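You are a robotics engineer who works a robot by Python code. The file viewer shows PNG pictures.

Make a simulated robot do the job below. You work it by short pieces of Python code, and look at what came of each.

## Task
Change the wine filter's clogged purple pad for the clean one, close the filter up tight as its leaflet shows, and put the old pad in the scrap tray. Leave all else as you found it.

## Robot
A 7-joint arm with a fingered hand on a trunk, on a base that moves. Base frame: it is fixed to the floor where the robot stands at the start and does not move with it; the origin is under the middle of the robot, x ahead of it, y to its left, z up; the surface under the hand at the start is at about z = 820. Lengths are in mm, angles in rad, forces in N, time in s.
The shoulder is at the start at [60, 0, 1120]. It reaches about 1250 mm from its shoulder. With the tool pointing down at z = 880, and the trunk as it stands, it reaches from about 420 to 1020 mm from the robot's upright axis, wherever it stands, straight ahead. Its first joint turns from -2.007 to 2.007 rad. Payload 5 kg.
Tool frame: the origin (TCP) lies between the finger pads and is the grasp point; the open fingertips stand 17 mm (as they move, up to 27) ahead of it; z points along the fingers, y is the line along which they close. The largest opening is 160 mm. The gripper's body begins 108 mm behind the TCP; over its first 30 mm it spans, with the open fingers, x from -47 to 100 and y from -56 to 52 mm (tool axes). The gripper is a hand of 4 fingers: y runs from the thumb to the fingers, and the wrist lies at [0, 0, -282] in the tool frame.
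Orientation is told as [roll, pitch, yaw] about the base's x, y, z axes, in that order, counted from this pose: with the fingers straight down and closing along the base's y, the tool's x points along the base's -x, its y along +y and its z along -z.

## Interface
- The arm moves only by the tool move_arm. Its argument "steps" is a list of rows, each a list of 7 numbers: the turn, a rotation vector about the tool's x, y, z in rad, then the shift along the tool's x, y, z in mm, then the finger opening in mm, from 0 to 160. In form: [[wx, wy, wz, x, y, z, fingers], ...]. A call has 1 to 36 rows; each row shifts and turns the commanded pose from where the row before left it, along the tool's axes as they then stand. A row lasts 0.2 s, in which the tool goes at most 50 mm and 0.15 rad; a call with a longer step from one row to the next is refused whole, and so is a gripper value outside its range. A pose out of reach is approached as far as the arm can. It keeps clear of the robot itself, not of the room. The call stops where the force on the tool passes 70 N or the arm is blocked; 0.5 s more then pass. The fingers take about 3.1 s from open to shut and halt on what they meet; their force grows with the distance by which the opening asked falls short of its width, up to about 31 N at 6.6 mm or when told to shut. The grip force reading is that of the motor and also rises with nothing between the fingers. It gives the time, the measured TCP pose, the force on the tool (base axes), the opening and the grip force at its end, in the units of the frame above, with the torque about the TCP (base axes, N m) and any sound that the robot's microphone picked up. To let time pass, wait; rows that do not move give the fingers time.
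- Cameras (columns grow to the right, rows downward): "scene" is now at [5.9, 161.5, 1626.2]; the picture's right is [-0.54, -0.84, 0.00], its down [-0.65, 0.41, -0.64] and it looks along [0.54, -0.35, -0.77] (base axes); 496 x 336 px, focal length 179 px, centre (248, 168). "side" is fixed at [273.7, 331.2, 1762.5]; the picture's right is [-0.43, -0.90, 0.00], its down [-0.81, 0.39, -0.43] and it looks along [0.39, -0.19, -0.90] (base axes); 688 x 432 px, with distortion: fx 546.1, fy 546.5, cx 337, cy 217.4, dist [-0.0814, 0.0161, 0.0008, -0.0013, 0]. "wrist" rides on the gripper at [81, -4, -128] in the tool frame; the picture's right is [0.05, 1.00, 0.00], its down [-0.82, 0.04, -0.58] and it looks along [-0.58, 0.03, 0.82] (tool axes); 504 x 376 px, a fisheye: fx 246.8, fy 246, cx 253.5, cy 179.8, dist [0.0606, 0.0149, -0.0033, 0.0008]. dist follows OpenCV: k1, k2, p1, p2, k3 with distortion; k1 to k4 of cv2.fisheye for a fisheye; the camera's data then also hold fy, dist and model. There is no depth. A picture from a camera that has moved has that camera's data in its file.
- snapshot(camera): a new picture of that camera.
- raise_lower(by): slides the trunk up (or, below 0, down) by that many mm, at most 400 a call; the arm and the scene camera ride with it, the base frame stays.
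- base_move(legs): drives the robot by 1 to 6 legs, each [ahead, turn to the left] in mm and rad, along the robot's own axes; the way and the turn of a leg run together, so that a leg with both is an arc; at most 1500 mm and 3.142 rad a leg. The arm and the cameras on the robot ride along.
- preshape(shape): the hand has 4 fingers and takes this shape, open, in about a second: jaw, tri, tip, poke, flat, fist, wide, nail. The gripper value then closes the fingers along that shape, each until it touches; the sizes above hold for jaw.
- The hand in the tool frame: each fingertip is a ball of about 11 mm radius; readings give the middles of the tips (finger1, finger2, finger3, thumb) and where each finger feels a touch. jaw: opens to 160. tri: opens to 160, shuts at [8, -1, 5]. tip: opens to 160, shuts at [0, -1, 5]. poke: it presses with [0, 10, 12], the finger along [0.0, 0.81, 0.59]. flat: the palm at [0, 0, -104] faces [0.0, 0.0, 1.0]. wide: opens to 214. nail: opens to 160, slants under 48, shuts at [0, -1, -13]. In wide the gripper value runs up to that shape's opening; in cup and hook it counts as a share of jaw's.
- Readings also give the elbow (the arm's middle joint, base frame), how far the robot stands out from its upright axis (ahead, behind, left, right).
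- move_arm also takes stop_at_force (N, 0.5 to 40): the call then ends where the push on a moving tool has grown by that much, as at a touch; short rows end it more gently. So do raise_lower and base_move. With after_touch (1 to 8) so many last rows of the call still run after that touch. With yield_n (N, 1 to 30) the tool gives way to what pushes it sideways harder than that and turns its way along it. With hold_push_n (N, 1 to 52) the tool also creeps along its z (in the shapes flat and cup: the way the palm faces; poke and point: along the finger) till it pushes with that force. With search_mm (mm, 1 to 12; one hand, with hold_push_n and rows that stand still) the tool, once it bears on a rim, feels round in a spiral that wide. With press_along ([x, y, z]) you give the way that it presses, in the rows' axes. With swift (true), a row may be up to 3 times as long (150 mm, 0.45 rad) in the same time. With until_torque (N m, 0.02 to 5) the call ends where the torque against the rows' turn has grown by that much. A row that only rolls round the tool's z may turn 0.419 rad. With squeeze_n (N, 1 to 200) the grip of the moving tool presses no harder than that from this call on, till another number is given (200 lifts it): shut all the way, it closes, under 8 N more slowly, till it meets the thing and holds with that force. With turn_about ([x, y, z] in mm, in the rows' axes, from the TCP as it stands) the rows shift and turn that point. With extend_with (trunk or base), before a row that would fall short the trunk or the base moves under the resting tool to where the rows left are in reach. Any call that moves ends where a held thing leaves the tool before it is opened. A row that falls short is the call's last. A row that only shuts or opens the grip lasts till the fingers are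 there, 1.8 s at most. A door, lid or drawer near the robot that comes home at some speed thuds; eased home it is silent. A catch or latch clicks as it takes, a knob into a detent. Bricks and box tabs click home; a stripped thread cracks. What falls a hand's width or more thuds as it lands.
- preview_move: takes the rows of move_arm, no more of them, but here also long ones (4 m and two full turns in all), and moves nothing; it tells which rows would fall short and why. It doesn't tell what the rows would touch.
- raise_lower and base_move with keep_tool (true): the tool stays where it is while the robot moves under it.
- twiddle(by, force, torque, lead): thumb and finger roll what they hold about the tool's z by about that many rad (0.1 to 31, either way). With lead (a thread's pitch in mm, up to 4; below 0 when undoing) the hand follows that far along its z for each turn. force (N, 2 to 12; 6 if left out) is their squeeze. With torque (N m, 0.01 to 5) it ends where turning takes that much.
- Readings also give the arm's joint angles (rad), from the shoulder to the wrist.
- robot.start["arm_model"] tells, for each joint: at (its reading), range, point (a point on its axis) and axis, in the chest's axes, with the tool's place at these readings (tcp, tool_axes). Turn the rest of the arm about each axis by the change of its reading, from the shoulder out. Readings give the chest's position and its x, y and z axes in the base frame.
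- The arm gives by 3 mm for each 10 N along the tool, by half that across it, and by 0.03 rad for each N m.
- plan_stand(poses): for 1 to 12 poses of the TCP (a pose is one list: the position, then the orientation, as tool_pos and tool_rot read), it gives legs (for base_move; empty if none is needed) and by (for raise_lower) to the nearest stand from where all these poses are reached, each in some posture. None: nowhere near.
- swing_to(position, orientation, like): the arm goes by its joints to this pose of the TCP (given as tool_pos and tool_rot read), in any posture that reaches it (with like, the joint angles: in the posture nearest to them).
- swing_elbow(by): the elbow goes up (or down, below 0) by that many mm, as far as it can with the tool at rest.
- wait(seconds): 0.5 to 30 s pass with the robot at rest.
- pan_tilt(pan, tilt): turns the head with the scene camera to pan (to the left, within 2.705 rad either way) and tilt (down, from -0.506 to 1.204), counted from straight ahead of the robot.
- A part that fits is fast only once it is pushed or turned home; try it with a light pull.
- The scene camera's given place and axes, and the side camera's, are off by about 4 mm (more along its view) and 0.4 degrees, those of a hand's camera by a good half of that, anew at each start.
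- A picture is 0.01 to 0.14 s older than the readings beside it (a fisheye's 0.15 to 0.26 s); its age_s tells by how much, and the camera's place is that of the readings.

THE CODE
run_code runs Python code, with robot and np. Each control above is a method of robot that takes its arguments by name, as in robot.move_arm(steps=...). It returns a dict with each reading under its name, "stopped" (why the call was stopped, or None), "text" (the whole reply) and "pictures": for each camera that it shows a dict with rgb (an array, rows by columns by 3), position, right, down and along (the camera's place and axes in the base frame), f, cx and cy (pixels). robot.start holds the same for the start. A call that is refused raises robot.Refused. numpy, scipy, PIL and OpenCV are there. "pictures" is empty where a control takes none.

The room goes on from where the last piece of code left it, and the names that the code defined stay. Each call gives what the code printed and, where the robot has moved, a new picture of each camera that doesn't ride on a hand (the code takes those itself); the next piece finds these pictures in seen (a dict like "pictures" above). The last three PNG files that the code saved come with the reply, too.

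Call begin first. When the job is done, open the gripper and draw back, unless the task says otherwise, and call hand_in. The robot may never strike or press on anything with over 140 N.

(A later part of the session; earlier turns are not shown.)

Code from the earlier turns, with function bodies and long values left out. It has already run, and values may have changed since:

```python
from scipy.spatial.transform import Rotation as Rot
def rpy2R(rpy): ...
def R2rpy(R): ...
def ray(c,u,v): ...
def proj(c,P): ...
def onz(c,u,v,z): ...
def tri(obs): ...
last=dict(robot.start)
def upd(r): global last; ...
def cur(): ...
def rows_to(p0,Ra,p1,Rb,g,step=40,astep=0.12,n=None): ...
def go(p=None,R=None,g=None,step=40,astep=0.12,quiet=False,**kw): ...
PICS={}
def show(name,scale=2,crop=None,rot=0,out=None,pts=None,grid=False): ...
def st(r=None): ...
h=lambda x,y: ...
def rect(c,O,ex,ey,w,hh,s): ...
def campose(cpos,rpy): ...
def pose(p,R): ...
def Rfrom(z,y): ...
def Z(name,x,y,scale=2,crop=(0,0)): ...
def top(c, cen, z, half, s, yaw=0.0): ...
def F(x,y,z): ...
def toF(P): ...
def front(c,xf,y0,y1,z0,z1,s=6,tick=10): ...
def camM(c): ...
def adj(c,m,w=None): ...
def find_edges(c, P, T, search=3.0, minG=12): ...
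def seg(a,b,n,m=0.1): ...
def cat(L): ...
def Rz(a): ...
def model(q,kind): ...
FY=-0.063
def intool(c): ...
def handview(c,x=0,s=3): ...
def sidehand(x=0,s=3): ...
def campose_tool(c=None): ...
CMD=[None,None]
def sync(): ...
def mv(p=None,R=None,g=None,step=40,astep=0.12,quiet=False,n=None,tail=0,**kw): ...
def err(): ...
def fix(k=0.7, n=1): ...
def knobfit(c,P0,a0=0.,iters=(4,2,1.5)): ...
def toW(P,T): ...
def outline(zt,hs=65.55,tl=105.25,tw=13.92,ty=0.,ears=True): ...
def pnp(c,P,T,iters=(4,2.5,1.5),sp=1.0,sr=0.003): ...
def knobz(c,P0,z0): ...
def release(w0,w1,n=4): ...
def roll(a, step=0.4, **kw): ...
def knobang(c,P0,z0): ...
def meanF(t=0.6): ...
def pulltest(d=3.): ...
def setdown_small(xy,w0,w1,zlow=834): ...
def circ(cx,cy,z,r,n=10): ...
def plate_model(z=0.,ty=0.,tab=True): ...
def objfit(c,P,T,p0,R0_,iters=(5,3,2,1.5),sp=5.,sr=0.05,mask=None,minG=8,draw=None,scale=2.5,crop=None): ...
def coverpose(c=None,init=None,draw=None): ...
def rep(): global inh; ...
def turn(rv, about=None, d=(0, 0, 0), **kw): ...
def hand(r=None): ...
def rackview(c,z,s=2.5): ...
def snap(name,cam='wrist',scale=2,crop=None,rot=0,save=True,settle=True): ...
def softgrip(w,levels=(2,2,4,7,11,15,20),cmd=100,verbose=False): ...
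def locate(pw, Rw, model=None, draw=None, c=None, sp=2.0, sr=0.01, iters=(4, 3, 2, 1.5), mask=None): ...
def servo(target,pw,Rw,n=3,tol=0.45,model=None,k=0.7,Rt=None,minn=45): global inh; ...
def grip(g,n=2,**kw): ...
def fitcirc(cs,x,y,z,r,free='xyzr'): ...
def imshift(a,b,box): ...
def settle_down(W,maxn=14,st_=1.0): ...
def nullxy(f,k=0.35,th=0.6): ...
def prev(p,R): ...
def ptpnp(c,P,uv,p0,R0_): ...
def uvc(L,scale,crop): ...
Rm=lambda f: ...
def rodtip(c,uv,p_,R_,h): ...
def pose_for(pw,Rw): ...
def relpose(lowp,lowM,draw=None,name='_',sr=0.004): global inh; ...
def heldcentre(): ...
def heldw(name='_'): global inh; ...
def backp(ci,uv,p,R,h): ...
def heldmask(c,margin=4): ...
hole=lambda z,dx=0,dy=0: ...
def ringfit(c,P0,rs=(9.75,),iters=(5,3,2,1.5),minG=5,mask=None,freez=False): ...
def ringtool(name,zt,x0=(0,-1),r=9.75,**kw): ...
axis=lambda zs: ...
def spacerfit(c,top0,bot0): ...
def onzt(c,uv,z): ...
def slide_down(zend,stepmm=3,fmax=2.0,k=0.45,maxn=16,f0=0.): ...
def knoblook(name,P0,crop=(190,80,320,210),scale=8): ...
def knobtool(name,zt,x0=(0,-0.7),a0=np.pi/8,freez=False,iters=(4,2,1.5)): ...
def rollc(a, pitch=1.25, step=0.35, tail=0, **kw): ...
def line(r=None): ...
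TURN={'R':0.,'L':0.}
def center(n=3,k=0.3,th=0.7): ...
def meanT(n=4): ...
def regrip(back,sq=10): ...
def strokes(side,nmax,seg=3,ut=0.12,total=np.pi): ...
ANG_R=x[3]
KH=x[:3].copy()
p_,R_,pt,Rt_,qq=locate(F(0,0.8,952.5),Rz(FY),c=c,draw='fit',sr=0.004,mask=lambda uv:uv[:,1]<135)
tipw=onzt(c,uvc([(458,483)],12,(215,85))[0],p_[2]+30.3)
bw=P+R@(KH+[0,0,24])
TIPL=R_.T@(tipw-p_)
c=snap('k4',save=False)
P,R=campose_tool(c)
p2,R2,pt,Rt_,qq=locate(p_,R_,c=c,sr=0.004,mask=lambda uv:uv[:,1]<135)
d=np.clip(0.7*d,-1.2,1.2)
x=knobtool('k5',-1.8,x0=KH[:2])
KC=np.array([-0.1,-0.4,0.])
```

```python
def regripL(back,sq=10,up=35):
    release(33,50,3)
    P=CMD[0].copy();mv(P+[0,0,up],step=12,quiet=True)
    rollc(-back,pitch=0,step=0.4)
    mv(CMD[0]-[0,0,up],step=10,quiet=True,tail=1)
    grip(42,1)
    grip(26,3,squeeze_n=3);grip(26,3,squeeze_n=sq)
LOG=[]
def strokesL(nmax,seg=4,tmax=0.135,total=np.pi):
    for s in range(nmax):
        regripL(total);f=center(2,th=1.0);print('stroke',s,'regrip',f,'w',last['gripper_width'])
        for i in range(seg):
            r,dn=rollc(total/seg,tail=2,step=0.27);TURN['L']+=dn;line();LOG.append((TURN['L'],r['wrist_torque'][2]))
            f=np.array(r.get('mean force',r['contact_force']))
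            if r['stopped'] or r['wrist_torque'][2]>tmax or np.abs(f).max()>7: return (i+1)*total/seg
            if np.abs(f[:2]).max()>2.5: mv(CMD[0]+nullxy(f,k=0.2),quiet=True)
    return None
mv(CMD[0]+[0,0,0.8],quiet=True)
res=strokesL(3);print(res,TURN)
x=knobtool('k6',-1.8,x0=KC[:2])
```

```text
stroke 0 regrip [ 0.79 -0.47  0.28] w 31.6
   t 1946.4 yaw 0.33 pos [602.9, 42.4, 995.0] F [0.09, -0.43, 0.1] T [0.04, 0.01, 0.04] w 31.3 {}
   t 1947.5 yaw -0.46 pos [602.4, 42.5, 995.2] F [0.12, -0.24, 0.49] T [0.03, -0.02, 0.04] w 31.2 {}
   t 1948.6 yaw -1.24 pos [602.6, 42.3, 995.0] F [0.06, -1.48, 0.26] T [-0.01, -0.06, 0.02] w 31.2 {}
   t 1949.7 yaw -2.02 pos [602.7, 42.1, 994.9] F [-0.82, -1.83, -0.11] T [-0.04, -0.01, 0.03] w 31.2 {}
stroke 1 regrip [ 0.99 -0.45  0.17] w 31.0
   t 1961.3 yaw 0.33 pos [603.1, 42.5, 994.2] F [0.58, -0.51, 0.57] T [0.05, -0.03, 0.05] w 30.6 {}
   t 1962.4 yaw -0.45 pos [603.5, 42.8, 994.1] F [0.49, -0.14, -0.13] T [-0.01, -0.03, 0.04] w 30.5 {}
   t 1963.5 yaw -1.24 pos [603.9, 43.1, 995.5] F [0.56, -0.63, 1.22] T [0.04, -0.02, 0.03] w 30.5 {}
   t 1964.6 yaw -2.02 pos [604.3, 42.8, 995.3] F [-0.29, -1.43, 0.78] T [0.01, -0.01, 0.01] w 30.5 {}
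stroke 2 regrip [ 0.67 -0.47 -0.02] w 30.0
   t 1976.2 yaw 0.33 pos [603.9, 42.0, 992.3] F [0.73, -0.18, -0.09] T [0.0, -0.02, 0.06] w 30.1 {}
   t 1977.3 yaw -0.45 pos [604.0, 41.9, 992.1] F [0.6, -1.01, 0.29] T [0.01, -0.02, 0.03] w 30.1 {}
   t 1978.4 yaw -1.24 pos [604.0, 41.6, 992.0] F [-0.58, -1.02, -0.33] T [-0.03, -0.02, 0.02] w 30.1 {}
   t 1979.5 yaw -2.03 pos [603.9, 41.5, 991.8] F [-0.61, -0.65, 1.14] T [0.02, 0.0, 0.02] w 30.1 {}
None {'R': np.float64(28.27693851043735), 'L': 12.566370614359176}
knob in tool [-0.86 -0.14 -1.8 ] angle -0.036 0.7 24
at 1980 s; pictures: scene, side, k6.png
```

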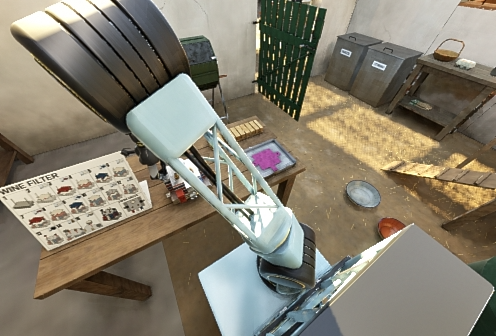

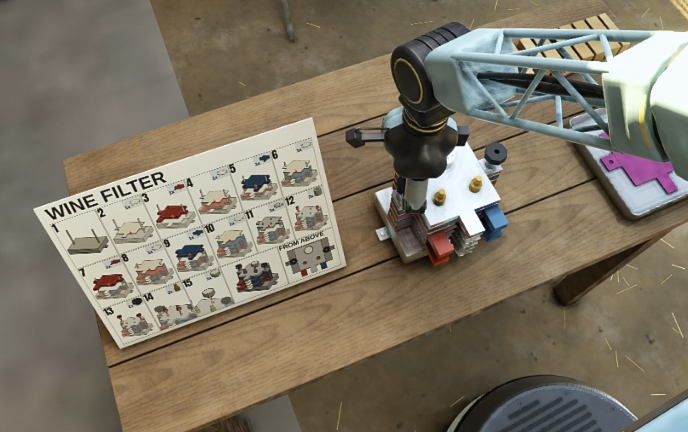

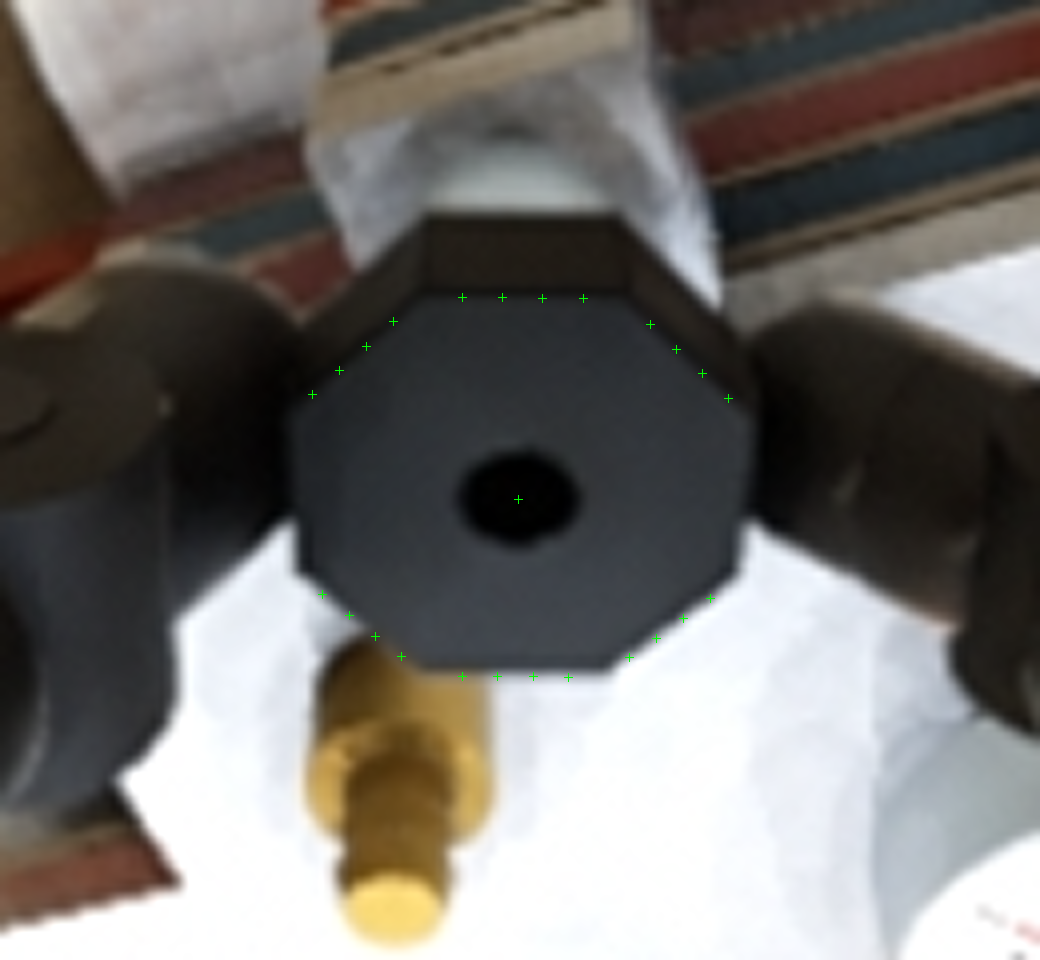

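```python
res=strokesL(3);print(res,TURN,CMD[0],last['joint angles'],last['elbow'])
x=knobtool('k6',-1.8,x0=KC[:2])
```

```text
stroke 0 regrip [ 0.91 -0.58 -0.05] w 30.7
   t 1991.0 yaw 0.33 pos [603.1, 42.8, 991.9] F [0.03, -1.01, 0.75] T [-0.02, -0.01, 0.03] w 30.7 {}
   t 1992.1 yaw -0.46 pos [603.2, 42.8, 991.7] F [0.49, -2.07, 0.48] T [-0.01, -0.02, 0.0] w 30.6 {}
   t 1993.4 yaw -1.24 pos [603.2, 42.5, 991.6] F [1.01, -2.22, 0.1] T [-0.02, 0.0, 0.03] w 30.6 {}
   t 1994.5 yaw -2.02 pos [602.9, 42.4, 991.4] F [0.31, -1.34, 2.16] T [-0.01, -0.02, 0.01] w 30.6 {}
stroke 1 regrip [ 0.24 -0.5   0.02] w 31.0
   t 2007.4 yaw 0.33 pos [602.6, 42.1, 990.6] F [-0.72, -0.78, -0.06] T [0.01, 0.01, 0.04] w 30.7 {}
   t 2008.5 yaw -0.45 pos [603.0, 42.5, 990.3] F [-1.29, -1.4, -0.03] T [0.01, -0.01, 0.05] w 30.6 {}
   t 2009.6 yaw -1.24 pos [604.0, 42.4, 989.7] F [-2.14, 0.16, 0.79] T [0.02, -0.03, 0.02] w 30.6 {}
   t 2010.7 yaw -2.02 pos [604.2, 42.3, 989.6] F [-1.32, -0.55, 0.91] T [-0.01, -0.03, 0.04] w 30.6 {}
stroke 2 regrip [-0.56 -0.19 -0.29] w 30.5
   t 2022.8 yaw 0.33 pos [603.0, 43.0, 988.0] F [-0.86, -0.13, 0.35] T [0.04, 0.01, 0.04] w 30.4 {}
   t 2023.9 yaw -0.45 pos [603.1, 42.1, 988.8] F [-0.07, -1.35, 0.1] T [-0.04, 0.01, 0.05] w 30.4 {}
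   t 2025.0 yaw -1.24 pos [603.4, 42.1, 988.7] F [-0.69, -1.51, 0.15] T [-0.03, 0.07, 0.08] w 30.4 {}
   t 2026.1 yaw -2.02 pos [603.6, 41.8, 988.5] F [-0.37, -0.76, -0.44] T [0.03, -0.01, 0.06] w 30.5 {}
None {'R': np.float64(28.27693851043735), 'L': 21.991148575128566} [603.62  40.59 991.43] [-0.904, 0.538, -0.709, 1.885, 0.449, 0.883, 0.419] [222.6, 31.5, 1532.9]
knob in tool [-3.35  0.17 -1.81] angle -0.057 1.36 23
at 2027 s; pictures: scene, side, k6.png
```

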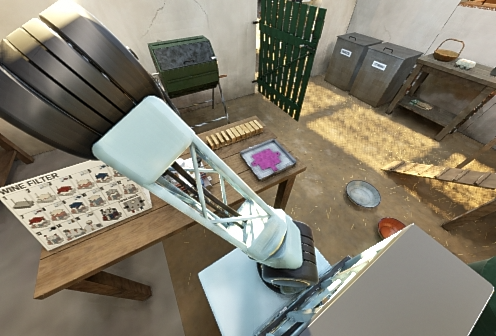

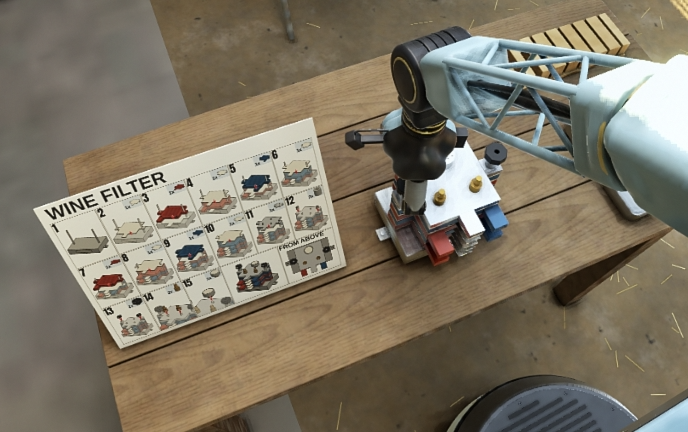

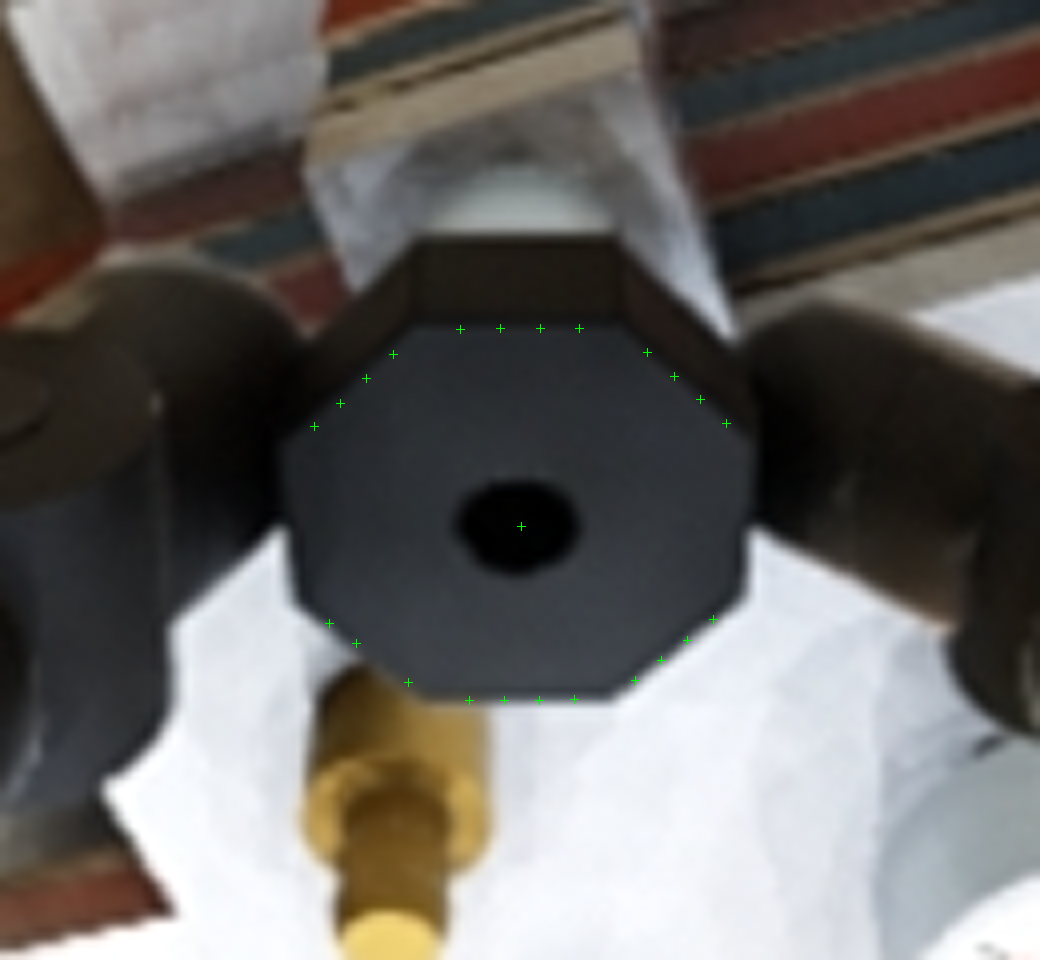

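```python
def firm(sq=18):
    grip(42,1)
    for s in (3,8,13,sq): grip(26,3,squeeze_n=s)
def tighten(side,steps,tmax=0.22,zt=-2.5):
    x=knobtool('kt',zt,x0=KC[:2]);a0=x[3]
    for a in steps:
        r,dn=rollc(a,tail=2,step=0.1);TURN[side]+=dn
        T,f=meanT(3)
        x=knobtool('kt',zt,x0=x[:2],a0=x[3])
        print(' turns',round(TURN[side]/2/np.pi,3),'yaw',last['tool_rot'][2],'T',T,'F',f,'slip',round(x[3]-a0,3),'z',last['tool_pos'][2],[ (k,last[k]) for k in last if 'sound' in k or 'hear' in k], 'heard' if 'crack' in r['text'] or 'click' in r['text'] else '')
        LOG.append((TURN[side],T[2]))
        if r['stopped'] or T[2]>tmax or abs(x[3]-a0)>0.15 or np.abs(f).max()>8: return True
        if np.abs(f[:2]).max()>2.5: mv(CMD[0]+nullxy(f,k=0.2),quiet=True)
    return False
release(33,50,3)
P=CMD[0].copy();mv(P+[0,0,35],step=12,quiet=True)
rollc(-np.pi,pitch=0,step=0.4)
mv(CMD[0]-[0,0,32],step=10,quiet=True,tail=1)
CMD[0][2]-=3
firm();print(center(2,th=1.0));hand()
res=tighten('L',[np.pi/8]*8);print(res)
```

```text
[ 0.95 -0.52 -0.21]
2039.7 z 989.7 w 29.6 gf 17.6 F [1.1, -0.2, -0.5] T [-0.01, 0.03, 0.01] tips [[94.9, 4.1], [25.8, 5.5], [95.4, 4.7], [-27.0, 4.2]] touch [None, [17.3, 6.0], None, [-17.6, 4.0]]
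knob in tool [ 0.02 -0.18 -2.51] angle -0.047 1.46 24
knob in tool [ 0.14  0.1  -2.51] angle -0.065 1.49 24
 turns 3.563 yaw 0.73 T [0.   0.02 0.09] F [-0.7  -1.27  0.07] slip -0.018 z 990.5 [] 
knob in tool [-0.38 -0.33 -2.5 ] angle -0.074 0.88 24
 turns 3.625 yaw 0.339 T [0.01 0.03 0.09] F [-1.92 -2.69 -1.79] slip -0.027 z 990.6 [] 
knob in tool [-0.6  -0.29 -2.5 ] angle -0.087 0.8 22
 turns 3.688 yaw -0.051 T [0.01 0.02 0.09] F [-0.81 -1.18  0.05] slip -0.04 z 990.4 [] 
knob in tool [-0.49  0.03 -2.5 ] angle -0.062 1.06 24
 turns 3.75 yaw -0.442 T [0.   0.   0.12] F [-0.72 -1.16 -0.01] slip -0.015 z 990.4 [] 
knob in tool [-0.33 -0.15 -2.49] angle -0.064 0.91 24
 turns 3.813 yaw -0.837 T [ 0.01 -0.02  0.1 ] F [-1.19 -1.33 -1.66] slip -0.017 z 990.6 [] 
knob in tool [-0.4  -0.12 -2.49] angle -0.074 0.68 24
 turns 3.875 yaw -1.227 T [0.02 0.   0.12] F [-1.25 -0.77  0.05] slip -0.027 z 990.4 [] 
knob in tool [-0.48 -0.12 -2.49] angle -0.08 0.8 24
 turns 3.938 yaw -1.618 T [-0.02 -0.01  0.1 ] F [-1.33 -1.35  0.16] slip -0.033 z 990.3 [] 
knob in tool [-0.51 -0.13 -2.49] angle -0.079 1.14 22
 turns 4.0 yaw -2.012 T [-0.03 -0.02  0.15] F [-1.16 -0.69  0.18] slip -0.032 z 990.3 [] 
False
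at 2068 s; pictures: scene, side, kt.png
```

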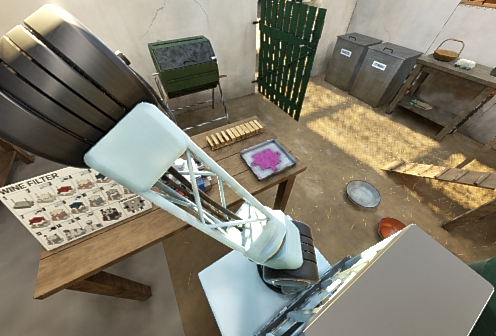

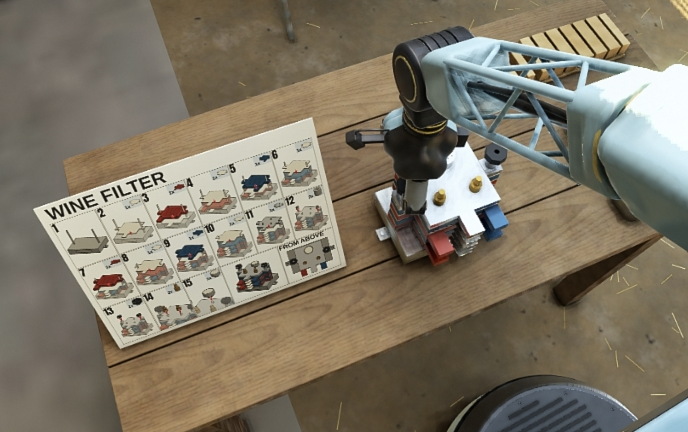

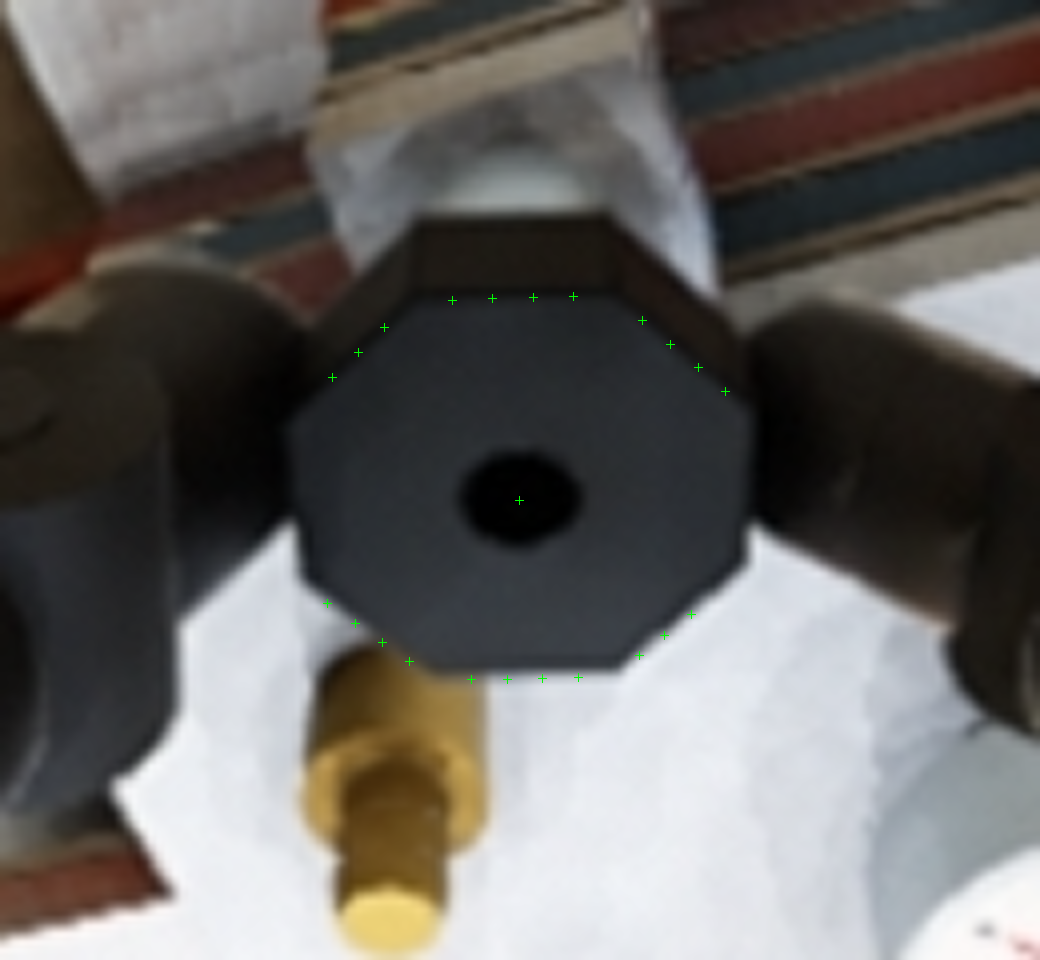

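```python
release(33,50,3)
P=CMD[0].copy();mv(P+[0,0,35],step=12,quiet=True)
rollc(-np.pi-0.05,pitch=0,step=0.4)
mv(CMD[0]-[0,0,33.8],step=10,quiet=True,tail=1)
firm(20);print(center(2,th=1.0));hand()
res=tighten('L',[0.08]*4+[0.15]*8,tmax=0.21);print(res)
```

```text
[ 0.   -0.05 -0.21]
2081.0 z 994.0 w 30.9 gf 20.3 F [-0.3, -0.4, 0.3] T [0.02, 0.04, 0.03] tips [[94.3, 3.5], [24.8, 6.4], [93.8, 5.1], [-27.3, 3.7]] touch [None, [18.7, 5.6], None, [-17.6, 3.8]]
knob in tool [ 0.41  0.24 -2.5 ] angle -0.044 0.12 24
knob in tool [ 0.56  0.26 -2.5 ] angle -0.068 0.25 24
 turns 4.013 yaw 1.098 T [0.01 0.03 0.14] F [-0.62 -0.61  0.02] slip -0.025 z 994.1 [] 
knob in tool [ 0.68  0.28 -2.49] angle -0.071 0.47 24
 turns 4.025 yaw 1.015 T [-0.02  0.07  0.15] F [-2.29 -2.48  0.04] slip -0.027 z 994.1 [] 
knob in tool [ 0.79  0.42 -2.5 ] angle -0.125 0.28 22
 turns 4.038 yaw 0.952 T [-0.    0.07  0.47] F [-2.16 -2.09 -0.1 ] slip -0.081 z 994.1 [] 
True
at 2090 s; pictures: scene, side, kt.png
```

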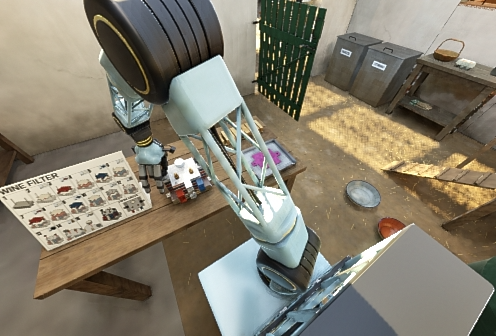

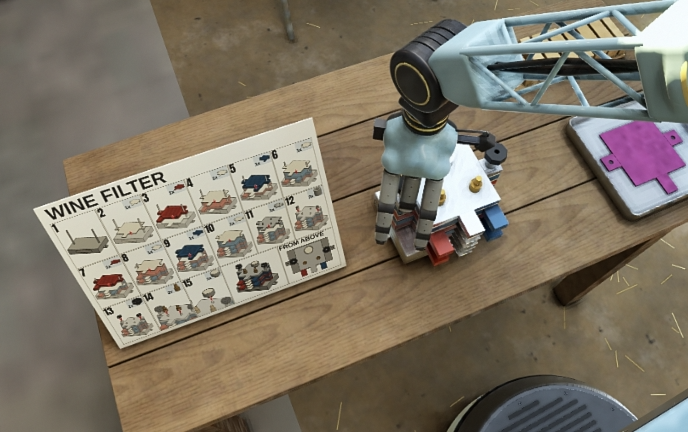

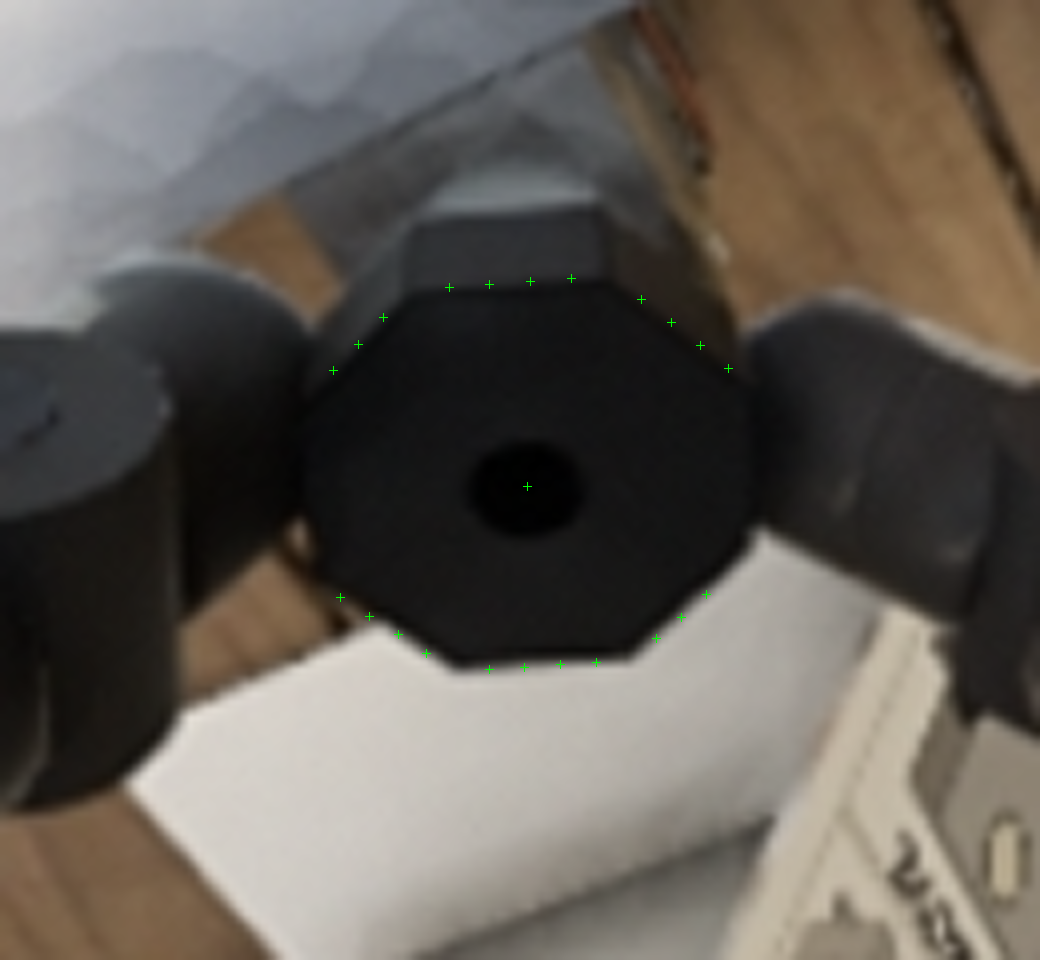

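```python
print(last['text'][:900])
release(31,50,4)
x=knobtool('kt',-2.5,x0=(0.5,0.3),a0=np.pi/8-0.12);print('yaw',last['tool_rot'],'knob world angle',last['tool_rot'][2]-(x[3]-np.pi/8))
sync()
P=CMD[0].copy();mv([P[0],P[1],1060],step=12,quiet=True)
# flats of the right knob: corner angle ANG_R in the world
ys=[ANG_R+np.pi/8+k*np.pi/4 for k in range(-6,0)];print(np.round(ys,3))
YR=min(ys,key=lambda y:abs(y+1.5))
mv(F(0,0,1065),[0,0,-0.2],quiet=True)
mv(F(0,-82,1060),[0,0,YR],quiet=True);fix(0.6)
mv(F(0,-82,1025),step=12,tail=1);print(last['joint angles'])
x,xt,rel=knoblook('k7',F(0,-81.8,993.5))
```

```text
time_s: 2090.1
tool_pos: [602.9, 42.0, 994.1]
tool_rot: [0.005, 0.002, 0.952]
contact_force: [-1.8, -3.0, -0.1]
mean force: [-1.88, -1.95, -0.34]
wrist_torque: [-0.07, 0.05, 0.48]
gripper_width: 31.0
grasp_force: 20.1
shape: tip
fingertips: [[29.5, 94.3, 3.5], [0.4, 24.8, 6.4], [-30.1, 93.8, 5.1], [-0.8, -27.3, 3.7]]
touch: [-, [-0.7, 18.3, 5.8], -, [1.0, -17.7, 3.6]]
joint angles: [-0.469, 0.438, -0.145, 1.88, 0.087, 0.833, -2.248]
elbow: [251.3, -64.6, 1555.3]
trunk travel left (down, up): [-475.0, 515.0]
robot x, y, heading: [-38.6, -171.8, -0.001]
stands out: [714.0, 310.0, 350.0, 350.0]
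chest position: [-35.5, -170.0, 1119.8]
chest axes: [[1.0, -0.0047, -0.0001], [0.0047, 1.0, -0.0001], [0.0001, 0.0001, 1.0]]
head pan, tilt: [-0.567, 0.869]
knob in tool [ 1.37  0.33 -2.49] angle -0.179 0.97 30
yaw [0.003, 0.001, 0.939] knob world angle 1.1180323173304656
[-3.79 -3.   -2.22 -1.43 -0.65  0.14]
t 2103.3 pos [ 593.1 -121.8 1023.1] rot [0.004, 0.0, -1.438] F [ 0.2 -0.5  0.5] T [-0.01 -0.03 -0.01] w 49.5 gf 0.0  
[-0.63, 0.382, -0.651, 1.984, 0.302, 0.867, -0.319]
knob [ 592.03 -121.08  995.58    0.55] 0.55 28 in tool [ 1.54  0.78 28.98] flat turn needed 0.026
at 2104 s; pictures: scene, side, kt.png, k7.png
```

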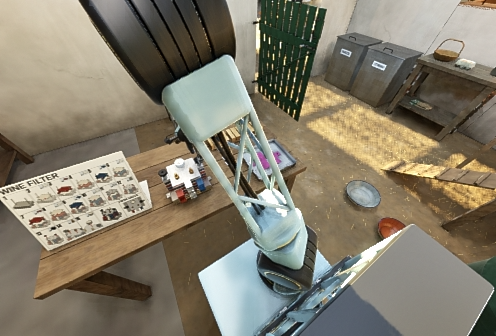

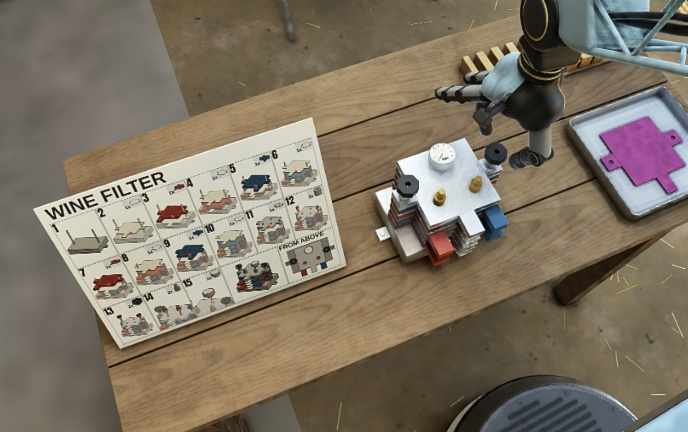

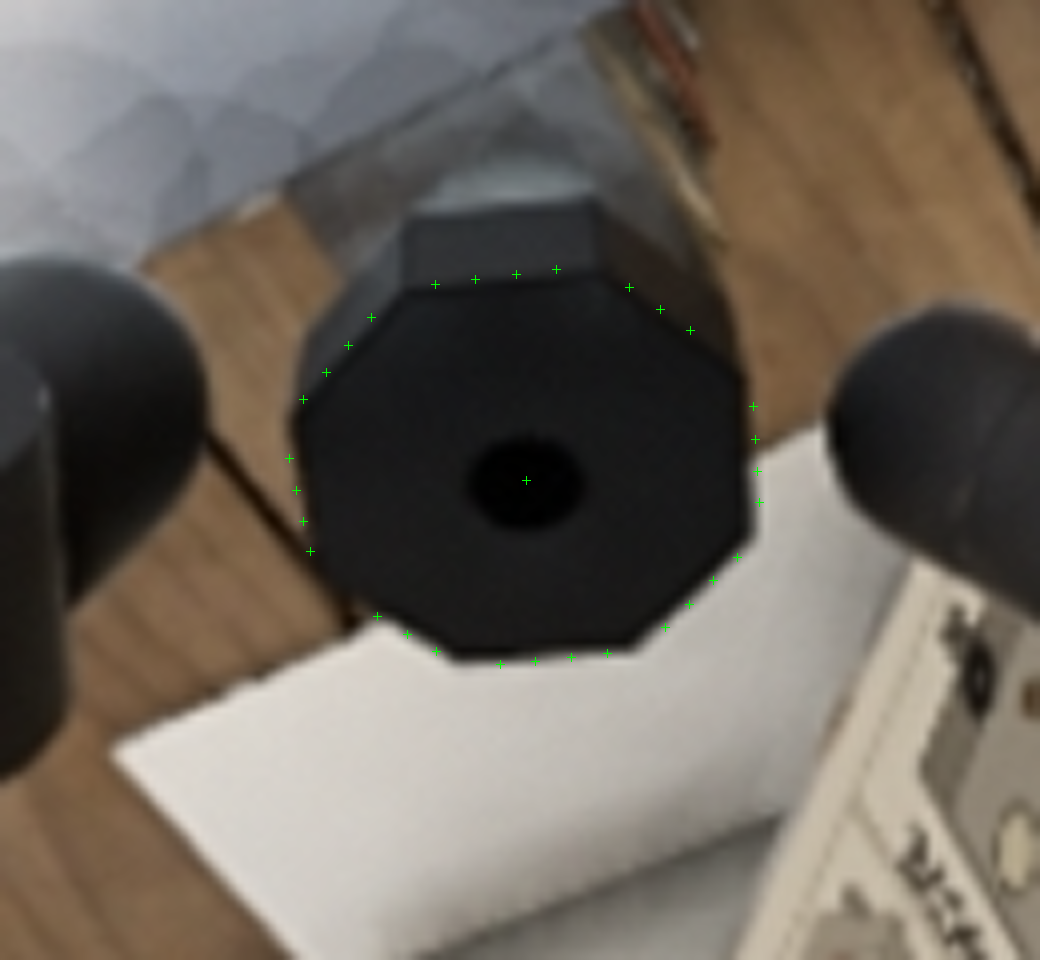

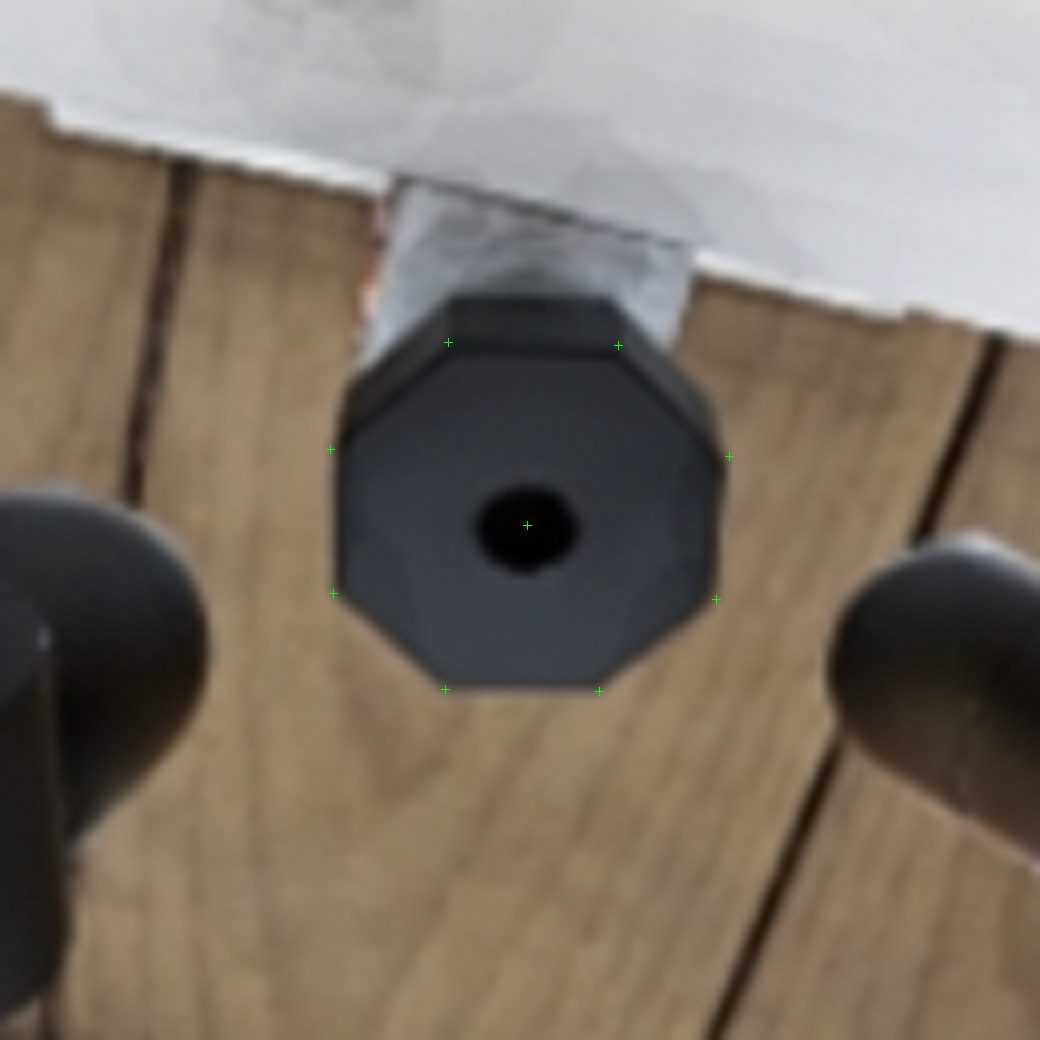

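```python
P,R=CMD
mv(P+R@np.array([0.5,0.8,32.5]),Rz(0.04)@R,step=5,quiet=True,tail=1,stop_at_force=3)
x=knobtool('kt',-2.5,x0=(0,0))
P,R=CMD;mv(P+R@np.array([np.clip(x[0],-1.5,1.5)*0.7,np.clip(x[1],-1.5,1.5)*0.7,0]),quiet=True,tail=1)
KC=np.array([0.,0.,0.])
firm(20);print(center(2,th=1.0));hand()
res=tighten('R',[0.04]*4+[0.05]*12,tmax=0.27);print(res)
```

```text
knob in tool [ 0.25  0.35 -2.5 ] angle 0.017 1.62 31
[0.03 0.26 0.35]
2112.2 z 990.5 w 30.0 gf 18.2 F [-0.5, -0.4, 0.8] T [0.03, -0.05, -0.01] tips [[95.1, 4.5], [25.2, 6.5], [95.1, 3.7], [-27.3, 4.4]] touch [None, [18.1, 6.4], None, [-17.4, 4.3]]
knob in tool [-0.88  0.22 -2.49] angle 0.074 1.18 23
knob in tool [-0.86  0.07 -2.49] angle -0.054 1.5 24
 turns 4.507 yaw -1.431 T [ 0.01 -0.06  0.11] F [-0.86 -0.48 -0.05] slip -0.128 z 990.7 [] 
knob in tool [-1.    0.18 -2.49] angle 0.021 1.52 24
 turns 4.513 yaw -1.467 T [ 0.02 -0.03  0.3 ] F [-0.72 -0.87 -0.04] slip -0.053 z 990.5 [] 
True
at 2118 s; pictures: scene, side, kt.png
```

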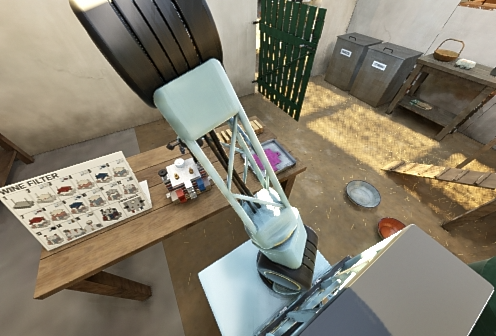

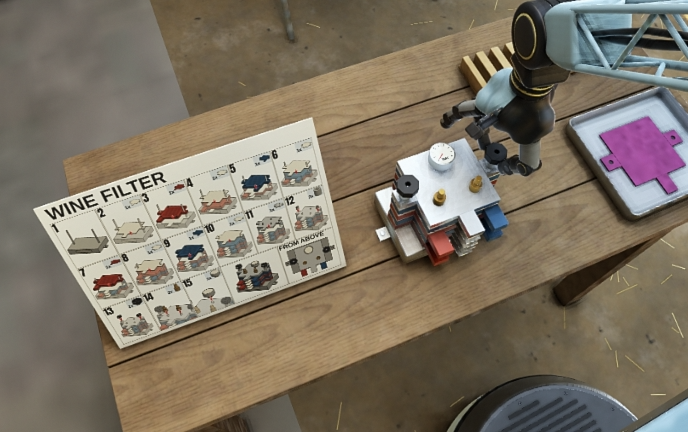

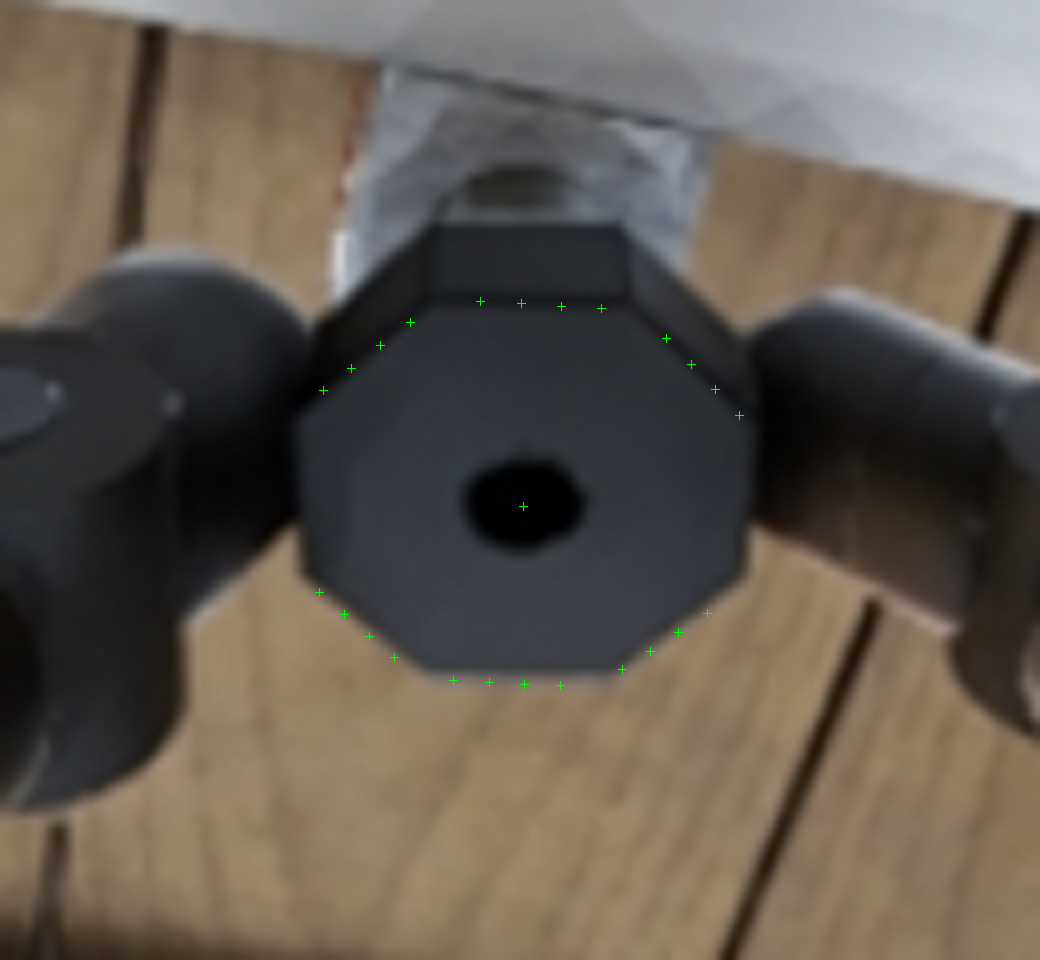

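```python
res=tighten('R',[0.03],tmax=0.5)
release(31,52,4);hand()
x=knobtool('kt',-2.5,x0=(-0.8,0.2),a0=np.pi/8-0.05)
sync()
P=CMD[0].copy();mv([P[0],P[1],1070],step=12,quiet=True)
r=upd(robot.preshape(shape='jaw'));grip(150,2)
c=PICS['f1'];P1,R1=campose_tool(c);print('f1 pose',P1,R2rpy(R1),R1)
print(last['joint angles'],last['robot x, y, heading'])
print(robot.plan_stand(poses=[list(P1)+list(R2rpy(R1))]))
```

```text
knob in tool [-1.    0.13 -2.49] angle -0.073 1.57 24
knob in tool [-0.69  0.44 -2.5 ] angle 0.023 1.51 22
 turns 4.518 yaw -1.492 T [ 0.02 -0.01  0.42] F [-0.96 -0.7   0.27] slip 0.095 z 990.5 [] 
2123.9 z 990.3 w 51.0 gf 0.1 F [-0.2, -1.1, 0.2] T [-0.02, 0.0, 0.0] tips [[122.8, -13.2], [37.4, 6.7], [124.7, -14.9], [-39.3, 3.0]] touch []
knob in tool [-0.77  0.16 -2.5 ] angle -0.065 1.97 31
f1 pose [469.7  -33.   895.74] [ 0.01 -0.7  -0.06] [[-0.76  0.06  0.65]
 [ 0.05  1.   -0.03]
 [-0.65  0.   -0.76]]
[-0.675, 0.33, -0.698, 1.939, 0.258, 0.958, -0.216] [-38.6, -171.8, -0.001]
{'stopped': None, 'text': 'legs: [[-75.0, 0.0]]\nby: 0.0', 'legs': [[-75.0, 0.0]], 'by': 0.0, 'pictures': {}}
at 2129 s; pictures: scene, side, kt.png
```

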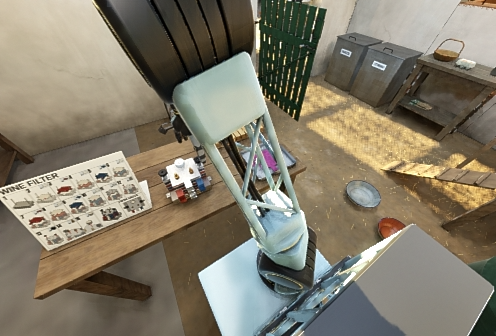

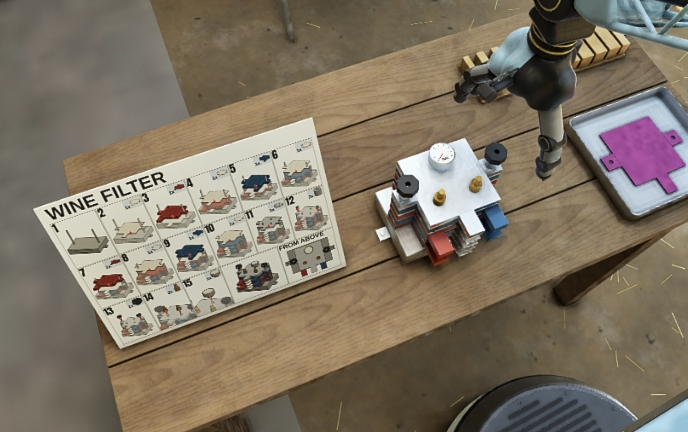

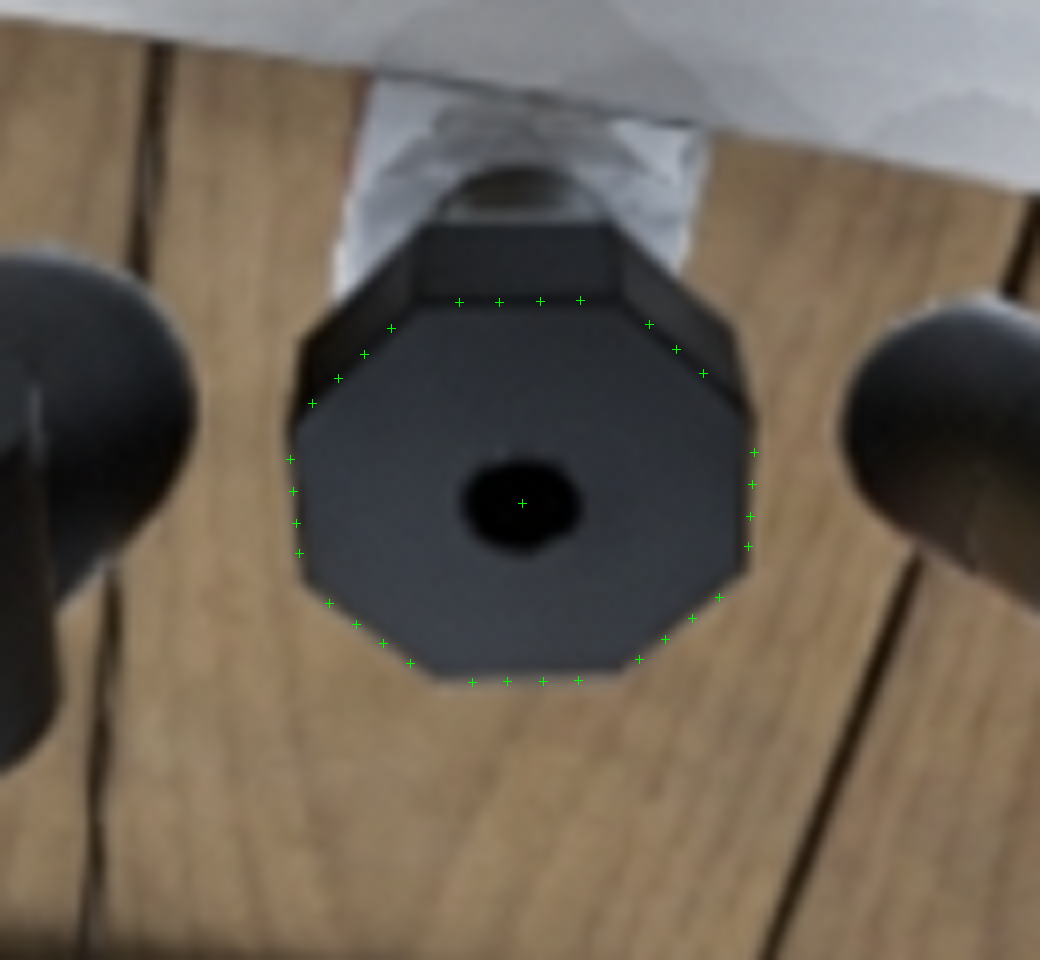

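```python
mv(F(100,-60,1090),[0,0,-2.4],quiet=True)
mv(F(190,0,1080),[0,0,FY-np.pi+0.001],quiet=True)
RB=rpy2R([0,-0.7,FY-np.pi])
prev(F(160,0,900),RB)
mv(F(200,0,1020),RB,step=25,astep=0.1,quiet=True)
mv(F(160,0,900),step=15,stop_at_force=5,tail=1);print(last['joint angles'])
c=snap('z_rear',scale=2,rot=2)
show('z_rear',6,crop=(135,90,385,310),rot=2,out='z1')
show('f1',6,crop=(135,90,385,310),rot=2,out='z2')
```

```text
every row is in reach
fingertips at the last pose, as now bent (base frame): [[771.0, -137.0, 876.0], [748.0, -135.0, 896.0], [725.0, -135.0, 915.0], [761.0, 37.0, 897.0]]
t 2135.7 pos [ 797.3  -53.5 1028.5] rot [-0.005, -0.587, 3.076] F [0.  0.  0.6] T [ 0.01  0.02 -0.04] w 149.5 gf 0.1  
    out of reach, approached as far as the arm can : row 8 (row 8: joint 6 at its end (1 is at the shoulder); short by 7.0 mm and 0.087 rad)
t 2142.0 pos [757.4 -51.6 900.4] rot [-0.005, -0.587, 3.076] F [-0.4 -0.5  0.9] T [0.02 0.01 0.  ] w 149.5 gf 0.1  
[-0.206, 1.107, -0.185, 0.942, 0.243, 1.688, 1.662]
at 2143 s; pictures: scene, side, z_rear.png, z1.png, z2.png
```

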